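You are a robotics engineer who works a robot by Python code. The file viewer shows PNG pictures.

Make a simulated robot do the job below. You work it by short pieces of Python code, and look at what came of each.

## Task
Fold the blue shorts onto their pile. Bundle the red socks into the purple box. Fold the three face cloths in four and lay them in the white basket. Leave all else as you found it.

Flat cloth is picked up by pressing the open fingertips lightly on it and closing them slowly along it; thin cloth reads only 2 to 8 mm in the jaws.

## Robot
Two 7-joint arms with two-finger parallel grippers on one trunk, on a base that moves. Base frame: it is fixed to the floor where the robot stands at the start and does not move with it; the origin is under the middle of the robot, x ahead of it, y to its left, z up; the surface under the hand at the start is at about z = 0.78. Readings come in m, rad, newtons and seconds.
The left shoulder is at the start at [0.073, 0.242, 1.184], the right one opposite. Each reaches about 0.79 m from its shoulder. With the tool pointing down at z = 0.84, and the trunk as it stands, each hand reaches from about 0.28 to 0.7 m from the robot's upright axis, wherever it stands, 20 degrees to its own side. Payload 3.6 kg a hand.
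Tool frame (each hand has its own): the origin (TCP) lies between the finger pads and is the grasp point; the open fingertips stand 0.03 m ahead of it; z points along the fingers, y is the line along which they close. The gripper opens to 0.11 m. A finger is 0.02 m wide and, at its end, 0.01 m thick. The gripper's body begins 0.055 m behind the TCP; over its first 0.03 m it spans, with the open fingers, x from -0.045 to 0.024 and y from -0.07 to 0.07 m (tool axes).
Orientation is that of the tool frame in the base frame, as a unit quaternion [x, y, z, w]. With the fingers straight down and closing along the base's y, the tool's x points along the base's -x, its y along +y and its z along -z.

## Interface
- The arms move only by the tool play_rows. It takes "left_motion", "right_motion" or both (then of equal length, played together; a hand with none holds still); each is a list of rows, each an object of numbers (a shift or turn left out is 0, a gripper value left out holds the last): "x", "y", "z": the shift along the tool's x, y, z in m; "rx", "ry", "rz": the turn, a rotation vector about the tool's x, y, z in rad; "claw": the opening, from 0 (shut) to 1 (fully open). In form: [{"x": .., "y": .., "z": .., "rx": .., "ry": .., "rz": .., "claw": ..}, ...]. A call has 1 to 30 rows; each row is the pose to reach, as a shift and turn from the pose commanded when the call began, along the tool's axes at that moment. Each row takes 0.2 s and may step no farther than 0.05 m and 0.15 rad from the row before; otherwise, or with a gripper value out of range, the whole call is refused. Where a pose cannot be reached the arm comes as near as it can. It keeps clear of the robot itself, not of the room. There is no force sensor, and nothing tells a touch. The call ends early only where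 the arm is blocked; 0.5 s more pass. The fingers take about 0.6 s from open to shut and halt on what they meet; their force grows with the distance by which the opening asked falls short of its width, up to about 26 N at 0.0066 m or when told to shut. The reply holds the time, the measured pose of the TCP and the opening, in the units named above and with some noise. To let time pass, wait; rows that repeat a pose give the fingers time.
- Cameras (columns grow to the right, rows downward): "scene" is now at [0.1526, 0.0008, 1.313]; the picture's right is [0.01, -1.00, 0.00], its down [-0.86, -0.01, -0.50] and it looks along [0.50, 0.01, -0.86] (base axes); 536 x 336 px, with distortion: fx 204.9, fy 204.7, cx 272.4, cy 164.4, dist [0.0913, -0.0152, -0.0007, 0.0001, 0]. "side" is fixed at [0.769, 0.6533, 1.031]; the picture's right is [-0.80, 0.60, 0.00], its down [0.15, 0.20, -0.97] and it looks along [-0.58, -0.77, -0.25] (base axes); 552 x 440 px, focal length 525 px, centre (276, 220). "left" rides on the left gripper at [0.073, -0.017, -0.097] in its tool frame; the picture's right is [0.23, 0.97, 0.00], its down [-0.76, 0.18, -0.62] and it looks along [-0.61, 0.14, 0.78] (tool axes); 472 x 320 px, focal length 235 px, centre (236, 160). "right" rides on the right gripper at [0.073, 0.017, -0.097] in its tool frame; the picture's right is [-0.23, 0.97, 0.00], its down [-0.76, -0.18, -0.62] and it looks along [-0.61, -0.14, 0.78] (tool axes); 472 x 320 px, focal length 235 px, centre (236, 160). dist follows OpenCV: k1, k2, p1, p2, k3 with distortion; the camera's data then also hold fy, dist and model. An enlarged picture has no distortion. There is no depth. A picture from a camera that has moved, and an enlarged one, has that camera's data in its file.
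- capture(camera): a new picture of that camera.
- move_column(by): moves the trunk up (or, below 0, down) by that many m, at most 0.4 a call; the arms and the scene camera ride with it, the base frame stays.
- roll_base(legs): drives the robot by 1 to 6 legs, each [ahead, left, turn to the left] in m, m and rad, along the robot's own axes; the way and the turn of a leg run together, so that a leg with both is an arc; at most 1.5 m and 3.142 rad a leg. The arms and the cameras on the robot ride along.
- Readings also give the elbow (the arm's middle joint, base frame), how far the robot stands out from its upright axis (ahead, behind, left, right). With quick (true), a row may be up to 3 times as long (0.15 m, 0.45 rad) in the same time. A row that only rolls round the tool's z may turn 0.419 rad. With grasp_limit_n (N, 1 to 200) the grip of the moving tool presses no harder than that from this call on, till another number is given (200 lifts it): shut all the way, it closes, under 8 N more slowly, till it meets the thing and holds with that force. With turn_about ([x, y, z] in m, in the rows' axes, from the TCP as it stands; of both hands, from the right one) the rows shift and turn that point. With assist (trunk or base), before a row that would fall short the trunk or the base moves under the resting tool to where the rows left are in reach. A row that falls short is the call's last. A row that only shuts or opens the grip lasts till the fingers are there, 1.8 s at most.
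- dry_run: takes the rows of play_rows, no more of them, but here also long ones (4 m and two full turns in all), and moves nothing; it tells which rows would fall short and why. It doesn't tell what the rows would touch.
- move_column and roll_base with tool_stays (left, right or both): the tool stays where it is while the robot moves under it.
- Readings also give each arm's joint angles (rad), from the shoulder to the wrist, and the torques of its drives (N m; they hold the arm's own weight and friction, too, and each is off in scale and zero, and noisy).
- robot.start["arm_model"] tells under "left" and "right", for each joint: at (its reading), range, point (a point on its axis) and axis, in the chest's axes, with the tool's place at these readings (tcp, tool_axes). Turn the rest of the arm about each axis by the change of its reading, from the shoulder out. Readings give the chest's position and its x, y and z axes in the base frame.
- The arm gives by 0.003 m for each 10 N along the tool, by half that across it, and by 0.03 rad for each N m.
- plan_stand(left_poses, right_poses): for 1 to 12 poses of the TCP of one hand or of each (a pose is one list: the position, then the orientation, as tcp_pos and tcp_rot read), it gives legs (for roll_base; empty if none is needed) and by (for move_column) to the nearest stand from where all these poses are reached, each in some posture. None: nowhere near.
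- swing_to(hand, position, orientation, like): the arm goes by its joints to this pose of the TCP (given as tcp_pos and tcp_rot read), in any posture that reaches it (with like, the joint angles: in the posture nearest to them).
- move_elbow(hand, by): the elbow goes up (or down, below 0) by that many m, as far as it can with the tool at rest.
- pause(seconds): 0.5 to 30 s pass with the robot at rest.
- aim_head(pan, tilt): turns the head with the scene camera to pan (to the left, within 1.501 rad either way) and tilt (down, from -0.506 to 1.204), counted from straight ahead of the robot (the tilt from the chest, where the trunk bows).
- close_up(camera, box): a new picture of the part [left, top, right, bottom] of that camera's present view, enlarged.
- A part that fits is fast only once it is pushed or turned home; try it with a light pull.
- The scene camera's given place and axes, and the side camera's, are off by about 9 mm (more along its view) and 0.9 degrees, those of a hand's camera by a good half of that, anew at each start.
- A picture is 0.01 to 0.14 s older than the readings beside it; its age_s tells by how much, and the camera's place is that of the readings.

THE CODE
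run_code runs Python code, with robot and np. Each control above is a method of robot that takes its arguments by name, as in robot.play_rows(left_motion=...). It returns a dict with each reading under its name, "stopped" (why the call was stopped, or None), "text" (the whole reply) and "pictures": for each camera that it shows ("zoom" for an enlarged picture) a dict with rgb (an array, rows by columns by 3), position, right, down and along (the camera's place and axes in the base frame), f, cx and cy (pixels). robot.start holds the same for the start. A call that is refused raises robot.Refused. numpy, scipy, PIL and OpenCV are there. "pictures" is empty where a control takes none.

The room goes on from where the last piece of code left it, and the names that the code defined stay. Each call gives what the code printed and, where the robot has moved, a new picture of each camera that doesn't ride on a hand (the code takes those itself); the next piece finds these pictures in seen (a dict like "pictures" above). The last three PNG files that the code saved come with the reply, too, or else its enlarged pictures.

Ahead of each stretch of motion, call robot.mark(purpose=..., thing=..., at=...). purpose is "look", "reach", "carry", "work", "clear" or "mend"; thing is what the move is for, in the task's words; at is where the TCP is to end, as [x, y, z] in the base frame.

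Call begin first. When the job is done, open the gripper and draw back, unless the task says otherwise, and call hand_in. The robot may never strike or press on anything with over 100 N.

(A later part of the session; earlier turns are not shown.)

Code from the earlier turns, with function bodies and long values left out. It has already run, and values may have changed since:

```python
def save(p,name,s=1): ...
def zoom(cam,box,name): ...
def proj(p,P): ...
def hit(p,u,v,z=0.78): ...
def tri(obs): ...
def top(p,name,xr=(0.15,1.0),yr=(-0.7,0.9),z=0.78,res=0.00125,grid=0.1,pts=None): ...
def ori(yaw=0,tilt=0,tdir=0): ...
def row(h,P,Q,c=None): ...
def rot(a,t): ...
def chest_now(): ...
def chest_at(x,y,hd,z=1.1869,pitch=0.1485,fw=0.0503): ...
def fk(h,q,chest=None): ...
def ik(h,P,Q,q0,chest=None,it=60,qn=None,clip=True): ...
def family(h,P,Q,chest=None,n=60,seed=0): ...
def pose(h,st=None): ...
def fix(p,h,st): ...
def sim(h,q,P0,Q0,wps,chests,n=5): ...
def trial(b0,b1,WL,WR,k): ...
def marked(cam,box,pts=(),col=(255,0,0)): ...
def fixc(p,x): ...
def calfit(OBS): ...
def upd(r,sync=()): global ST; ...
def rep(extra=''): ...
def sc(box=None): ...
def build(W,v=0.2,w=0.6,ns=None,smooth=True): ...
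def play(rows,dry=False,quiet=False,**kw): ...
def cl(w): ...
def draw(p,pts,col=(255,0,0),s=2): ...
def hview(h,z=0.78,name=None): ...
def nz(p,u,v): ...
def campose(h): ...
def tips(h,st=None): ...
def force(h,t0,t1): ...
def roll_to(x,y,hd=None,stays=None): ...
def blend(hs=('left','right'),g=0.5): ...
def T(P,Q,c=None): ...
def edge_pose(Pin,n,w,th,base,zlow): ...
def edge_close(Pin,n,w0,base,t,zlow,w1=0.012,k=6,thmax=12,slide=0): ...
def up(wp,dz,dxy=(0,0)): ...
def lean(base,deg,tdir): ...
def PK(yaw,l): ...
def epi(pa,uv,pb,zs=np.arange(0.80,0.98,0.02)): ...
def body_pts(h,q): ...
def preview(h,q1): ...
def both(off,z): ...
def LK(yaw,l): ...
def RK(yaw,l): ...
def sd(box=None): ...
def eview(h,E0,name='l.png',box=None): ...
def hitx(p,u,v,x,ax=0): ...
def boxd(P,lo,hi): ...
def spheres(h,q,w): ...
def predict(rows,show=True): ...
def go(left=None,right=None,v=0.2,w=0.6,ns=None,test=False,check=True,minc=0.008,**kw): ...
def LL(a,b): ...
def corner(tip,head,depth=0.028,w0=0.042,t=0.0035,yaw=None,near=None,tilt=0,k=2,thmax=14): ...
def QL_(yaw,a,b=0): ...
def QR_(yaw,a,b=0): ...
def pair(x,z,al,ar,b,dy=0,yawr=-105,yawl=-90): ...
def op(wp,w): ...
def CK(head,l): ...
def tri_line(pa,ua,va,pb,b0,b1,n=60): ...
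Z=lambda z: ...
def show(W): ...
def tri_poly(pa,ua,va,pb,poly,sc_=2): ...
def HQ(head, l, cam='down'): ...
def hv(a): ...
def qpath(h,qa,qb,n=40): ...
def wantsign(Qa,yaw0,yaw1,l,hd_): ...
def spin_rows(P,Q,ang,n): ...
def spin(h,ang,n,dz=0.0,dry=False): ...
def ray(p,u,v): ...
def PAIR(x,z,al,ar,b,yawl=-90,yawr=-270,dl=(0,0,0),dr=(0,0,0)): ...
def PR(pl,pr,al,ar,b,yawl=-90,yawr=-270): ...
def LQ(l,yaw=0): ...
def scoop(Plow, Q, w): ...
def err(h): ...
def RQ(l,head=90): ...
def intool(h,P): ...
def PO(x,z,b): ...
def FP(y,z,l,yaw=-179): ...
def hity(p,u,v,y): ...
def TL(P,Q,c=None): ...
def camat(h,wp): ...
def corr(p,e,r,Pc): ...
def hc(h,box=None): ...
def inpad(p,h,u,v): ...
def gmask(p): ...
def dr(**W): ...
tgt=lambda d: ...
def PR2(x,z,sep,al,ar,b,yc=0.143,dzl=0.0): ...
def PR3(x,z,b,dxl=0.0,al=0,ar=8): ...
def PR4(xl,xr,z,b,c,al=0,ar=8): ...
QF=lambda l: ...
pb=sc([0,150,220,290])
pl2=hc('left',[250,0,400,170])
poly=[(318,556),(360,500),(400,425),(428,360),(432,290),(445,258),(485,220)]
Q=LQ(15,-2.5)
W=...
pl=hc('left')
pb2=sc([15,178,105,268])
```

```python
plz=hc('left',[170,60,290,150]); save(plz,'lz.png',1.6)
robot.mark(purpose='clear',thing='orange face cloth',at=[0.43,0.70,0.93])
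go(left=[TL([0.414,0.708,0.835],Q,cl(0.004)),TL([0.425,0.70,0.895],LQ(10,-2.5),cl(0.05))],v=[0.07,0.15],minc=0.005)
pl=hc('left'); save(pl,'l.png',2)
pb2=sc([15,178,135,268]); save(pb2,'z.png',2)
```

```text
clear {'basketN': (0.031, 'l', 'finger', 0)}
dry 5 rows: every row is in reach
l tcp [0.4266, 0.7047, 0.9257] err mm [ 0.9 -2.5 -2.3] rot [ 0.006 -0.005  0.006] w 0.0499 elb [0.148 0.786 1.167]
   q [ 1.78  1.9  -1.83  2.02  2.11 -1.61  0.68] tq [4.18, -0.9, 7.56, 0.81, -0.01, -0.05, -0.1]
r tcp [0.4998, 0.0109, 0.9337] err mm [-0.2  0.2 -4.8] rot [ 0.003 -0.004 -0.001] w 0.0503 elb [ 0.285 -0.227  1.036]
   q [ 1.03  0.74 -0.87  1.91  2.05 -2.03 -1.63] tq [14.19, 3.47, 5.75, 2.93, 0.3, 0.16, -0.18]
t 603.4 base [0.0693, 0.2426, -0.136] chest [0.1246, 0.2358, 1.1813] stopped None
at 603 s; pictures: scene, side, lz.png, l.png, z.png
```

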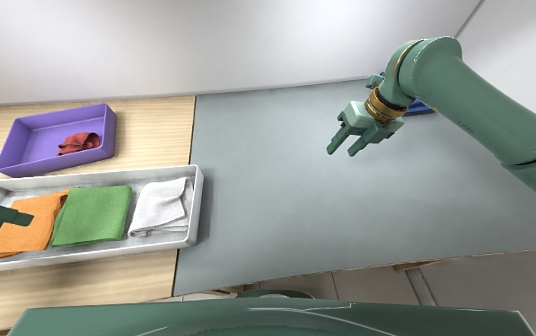

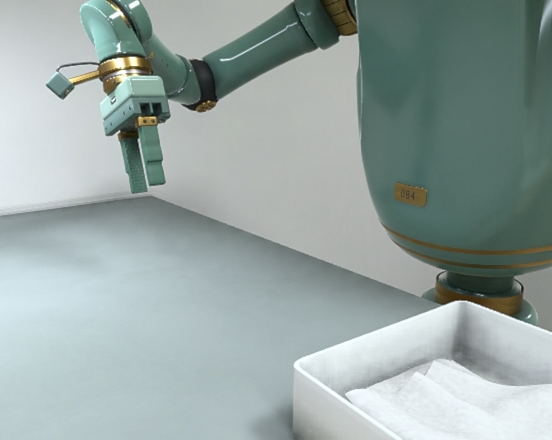

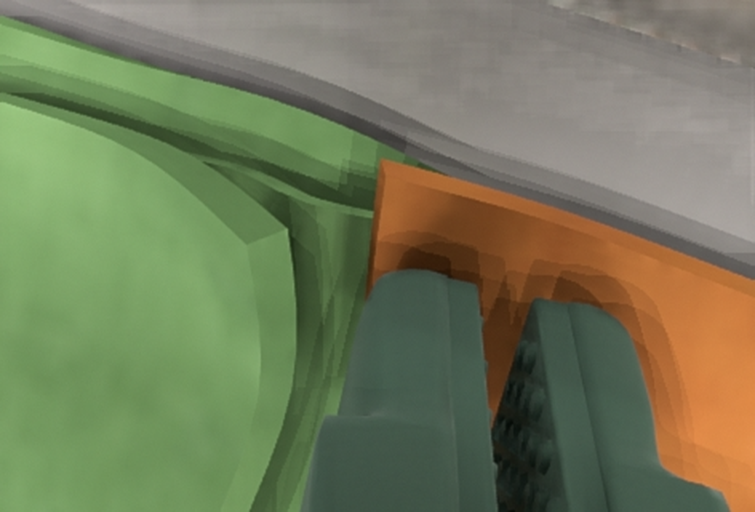

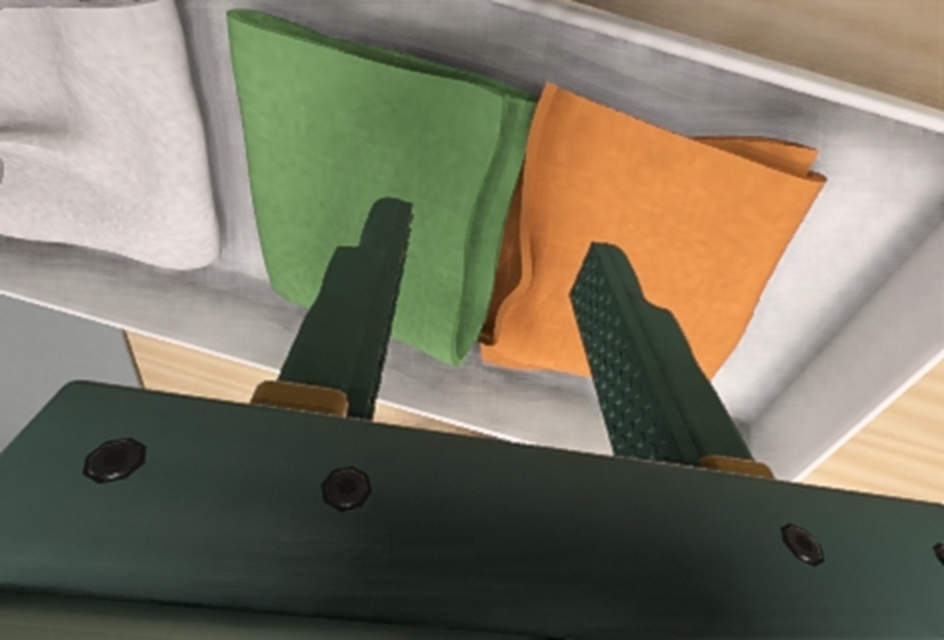

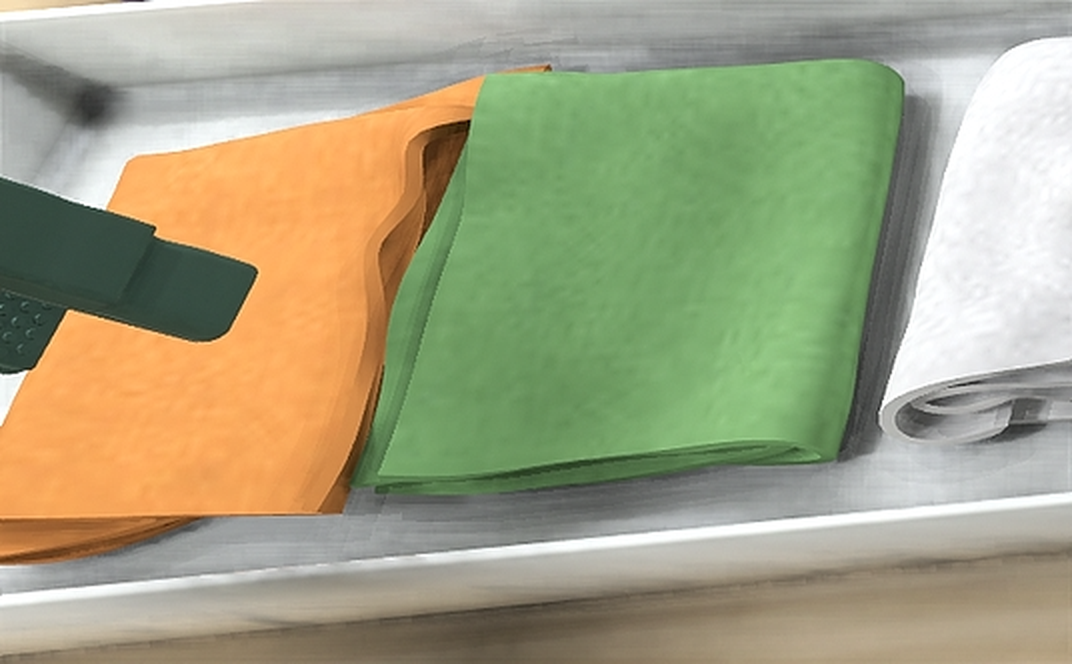

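```python
plz=hc('left',[225,25,305,85]); save(plz,'l.png',2)
pb3=sc([38,232,70,258]); save(pb3,'z.png',1.6)
print(tri([(pl,547/2,83/2),(pb2,319/2,512/2)]),tri([(pl,502/2,94/2),(pb2,378/2,474/2)]))
top(pl,'t.png',xr=(0.36,0.60),yr=(0.52,0.88),z=0.803,res=0.0004,grid=0.02)
```

```text
(array([0.394, 0.702, 0.815]), [0.0006401691175862449, 0.00064016911758604]) (array([0.402, 0.686, 0.817]), [4.849166462060716e-05, 4.849166462058e-05])
at 603 s; pictures: l.png, z.png, t.png
```

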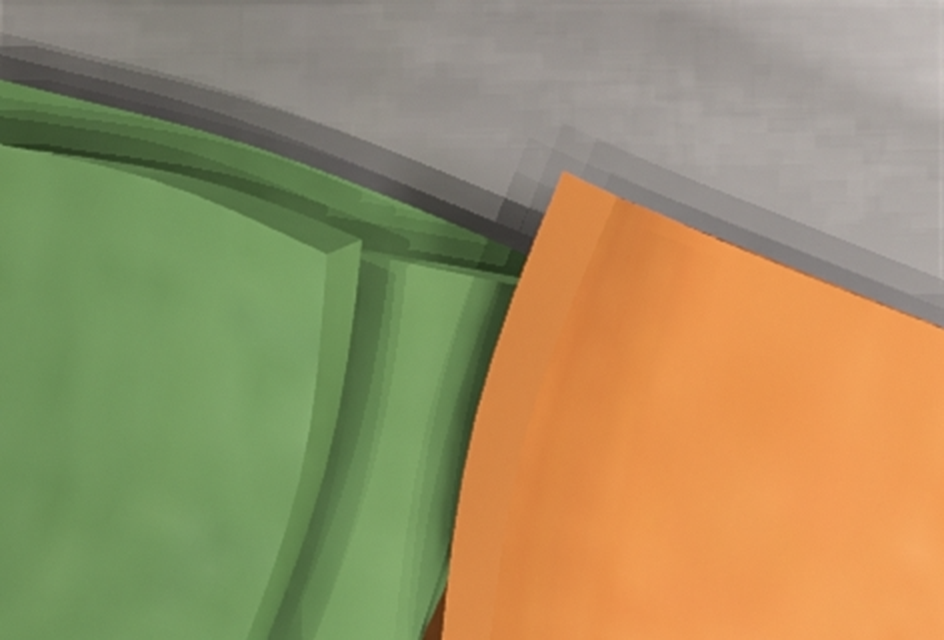

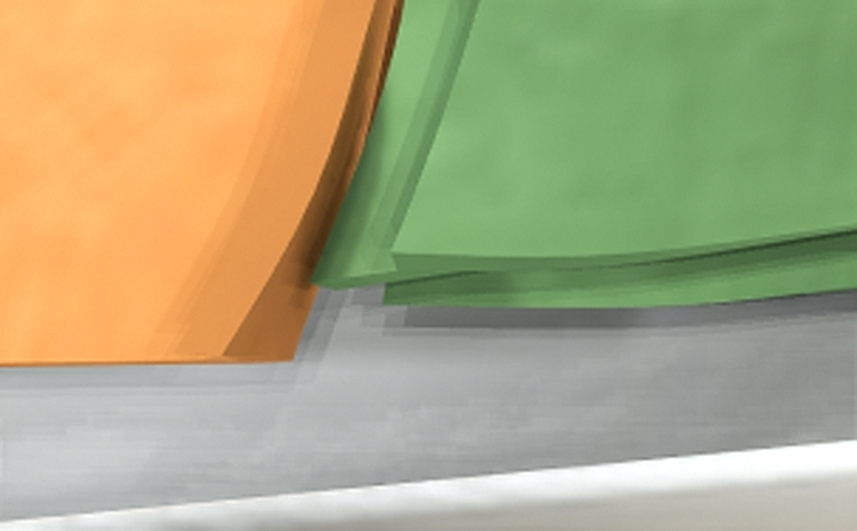

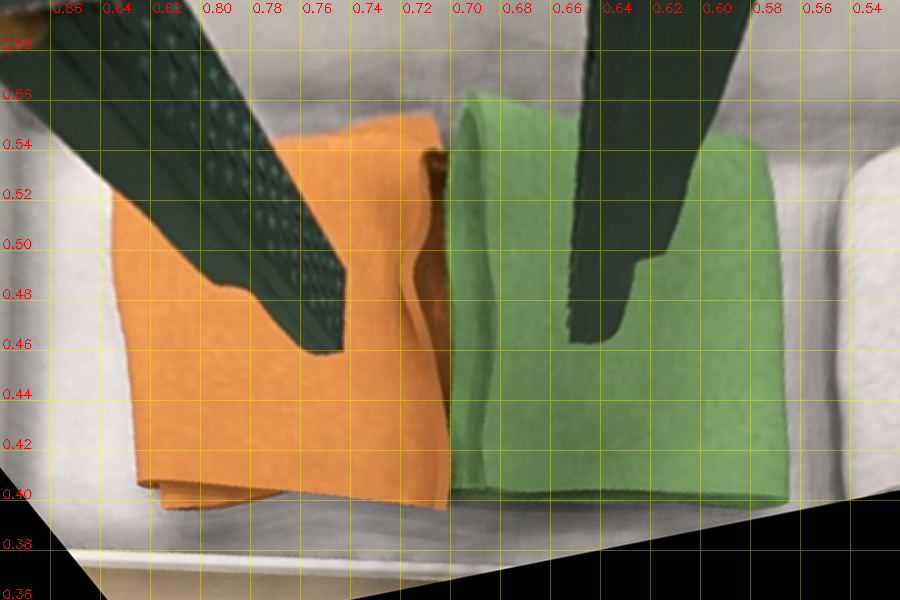

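```python
robot.mark(purpose='clear',thing='face cloths',at=[0.43,0.62,1.05])
go(left=[T([0.43,0.62,1.02],LQ(8,-2.5),1.0)],right=[T([0.42,-0.10,0.97],lean(ori(-180),14,80),1.0)],v=0.18,minc=0.01)
robot.pause(seconds=1.0)
p=sc(); save(p,'s.png',2)
pb=sc([0,90,220,290]); save(pb,'z.png',2)
pl=hc('left'); save(pl,'l.png',2)
```

```text
clear {}
dry 5 rows: every row is in reach
l tcp [0.4301, 0.6242, 1.0448] err mm [-0.1  0.  -4.9] rot [ 0.003 -0.005 -0.   ] w 0.1102 elb [0.182 0.79  1.187]
   q [ 1.78  1.78 -1.44  2.24  2.47 -2.03  1.25] tq [5.74, -0.62, 6.49, -0.26, -0.02, 0.14, -0.16]
r tcp [0.4157, -0.1061, 0.9978] err mm [-3.   1.  -1.3] rot [-0.    -0.004  0.002] w 0.1098 elb [ 0.171 -0.307  1.119]
   q [ 0.96  1.24 -0.7   2.18  2.27 -1.99 -1.78] tq [10.13, 5.69, 5.83, 0.98, 0.27, 0.02, -0.21]
t 605.0 base [0.0693, 0.2426, -0.136] chest [0.1236, 0.2362, 1.1864] stopped None
at 606 s; pictures: scene, side, s.png, z.png, l.png
```

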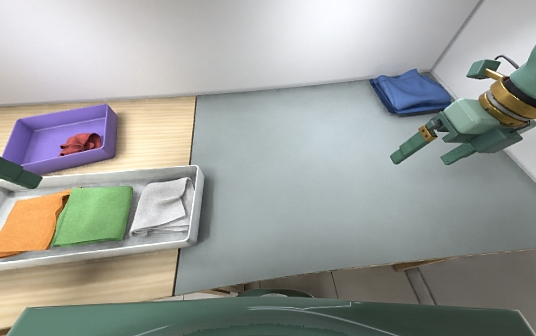

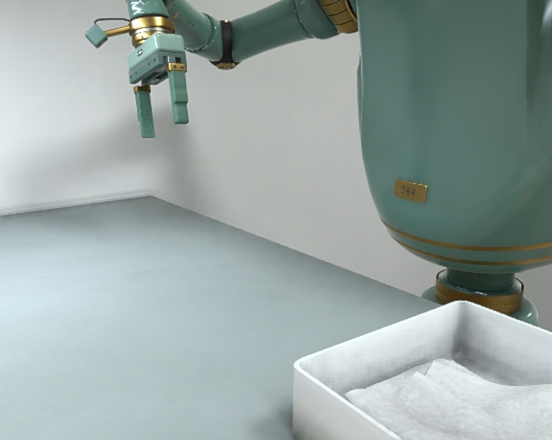

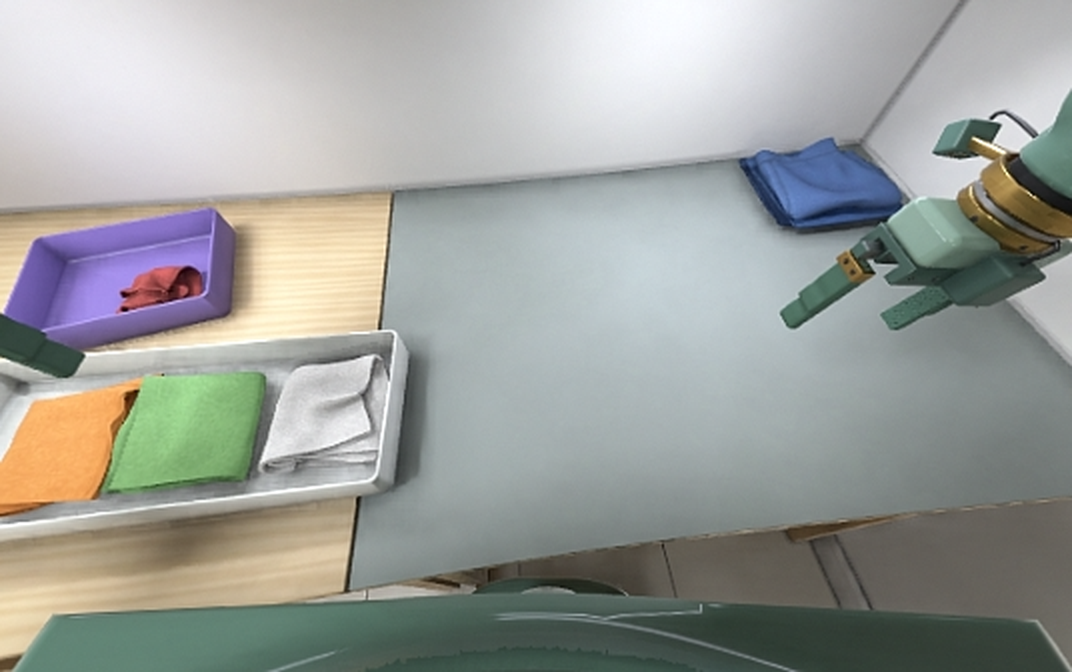

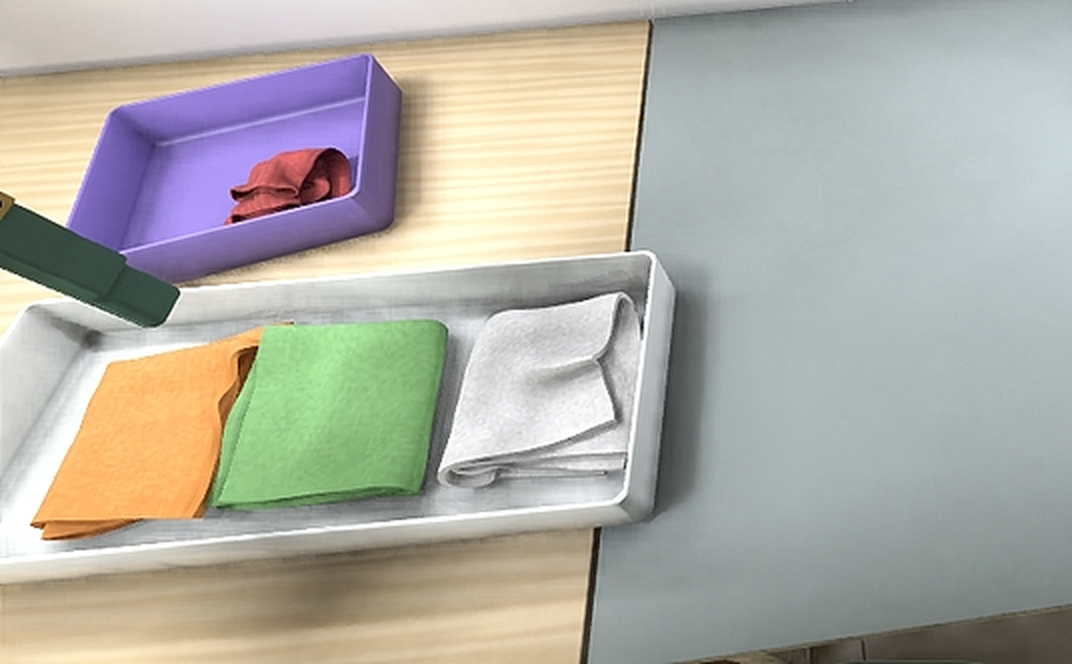

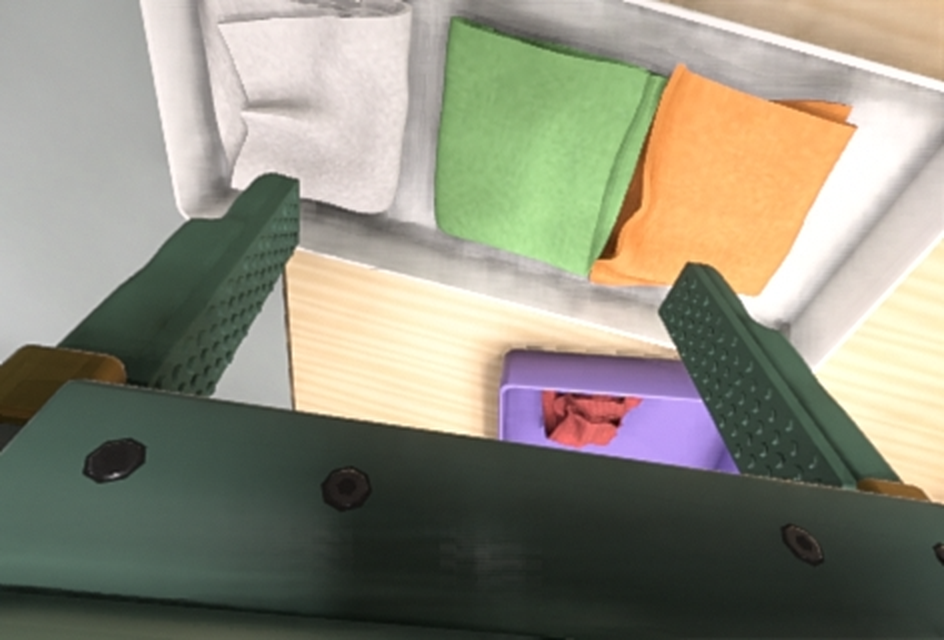

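```python
save(sc([355,55,465,130]),'z.png',1.6)
save(hc('left',[240,175,350,235]),'l.png',1.6)
save(sc([120,168,205,248]),'s.png',1.6)
```

```text
at 606 s; pictures: z.png, l.png, s.png
```

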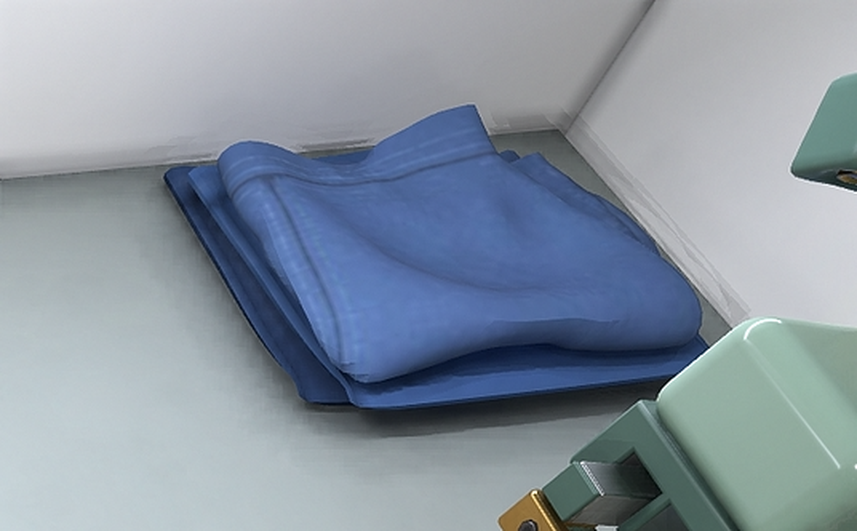

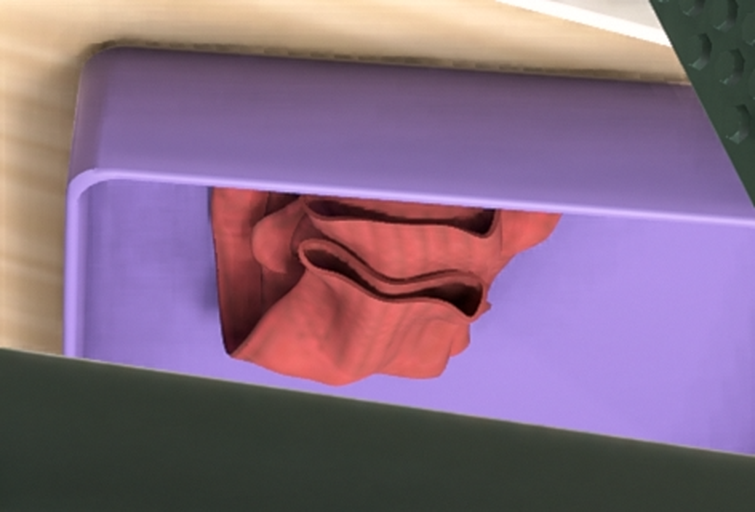

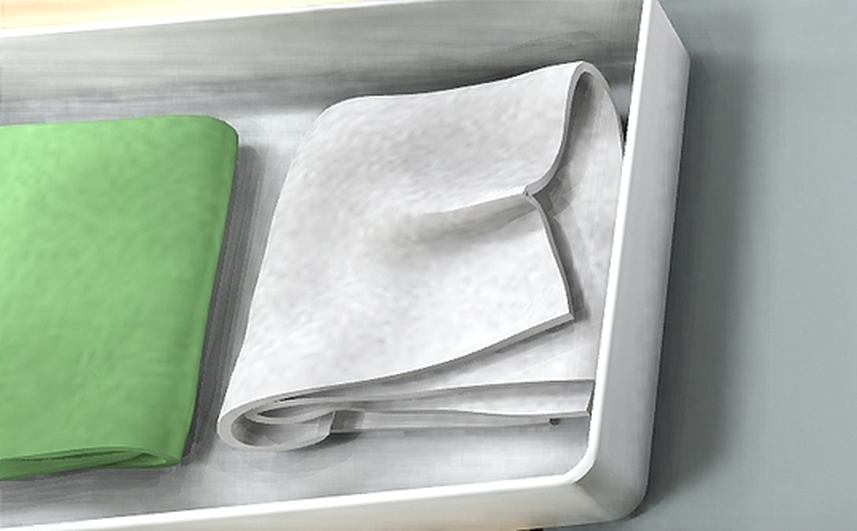

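Request:
hand_in()

```text
Handed in.
```

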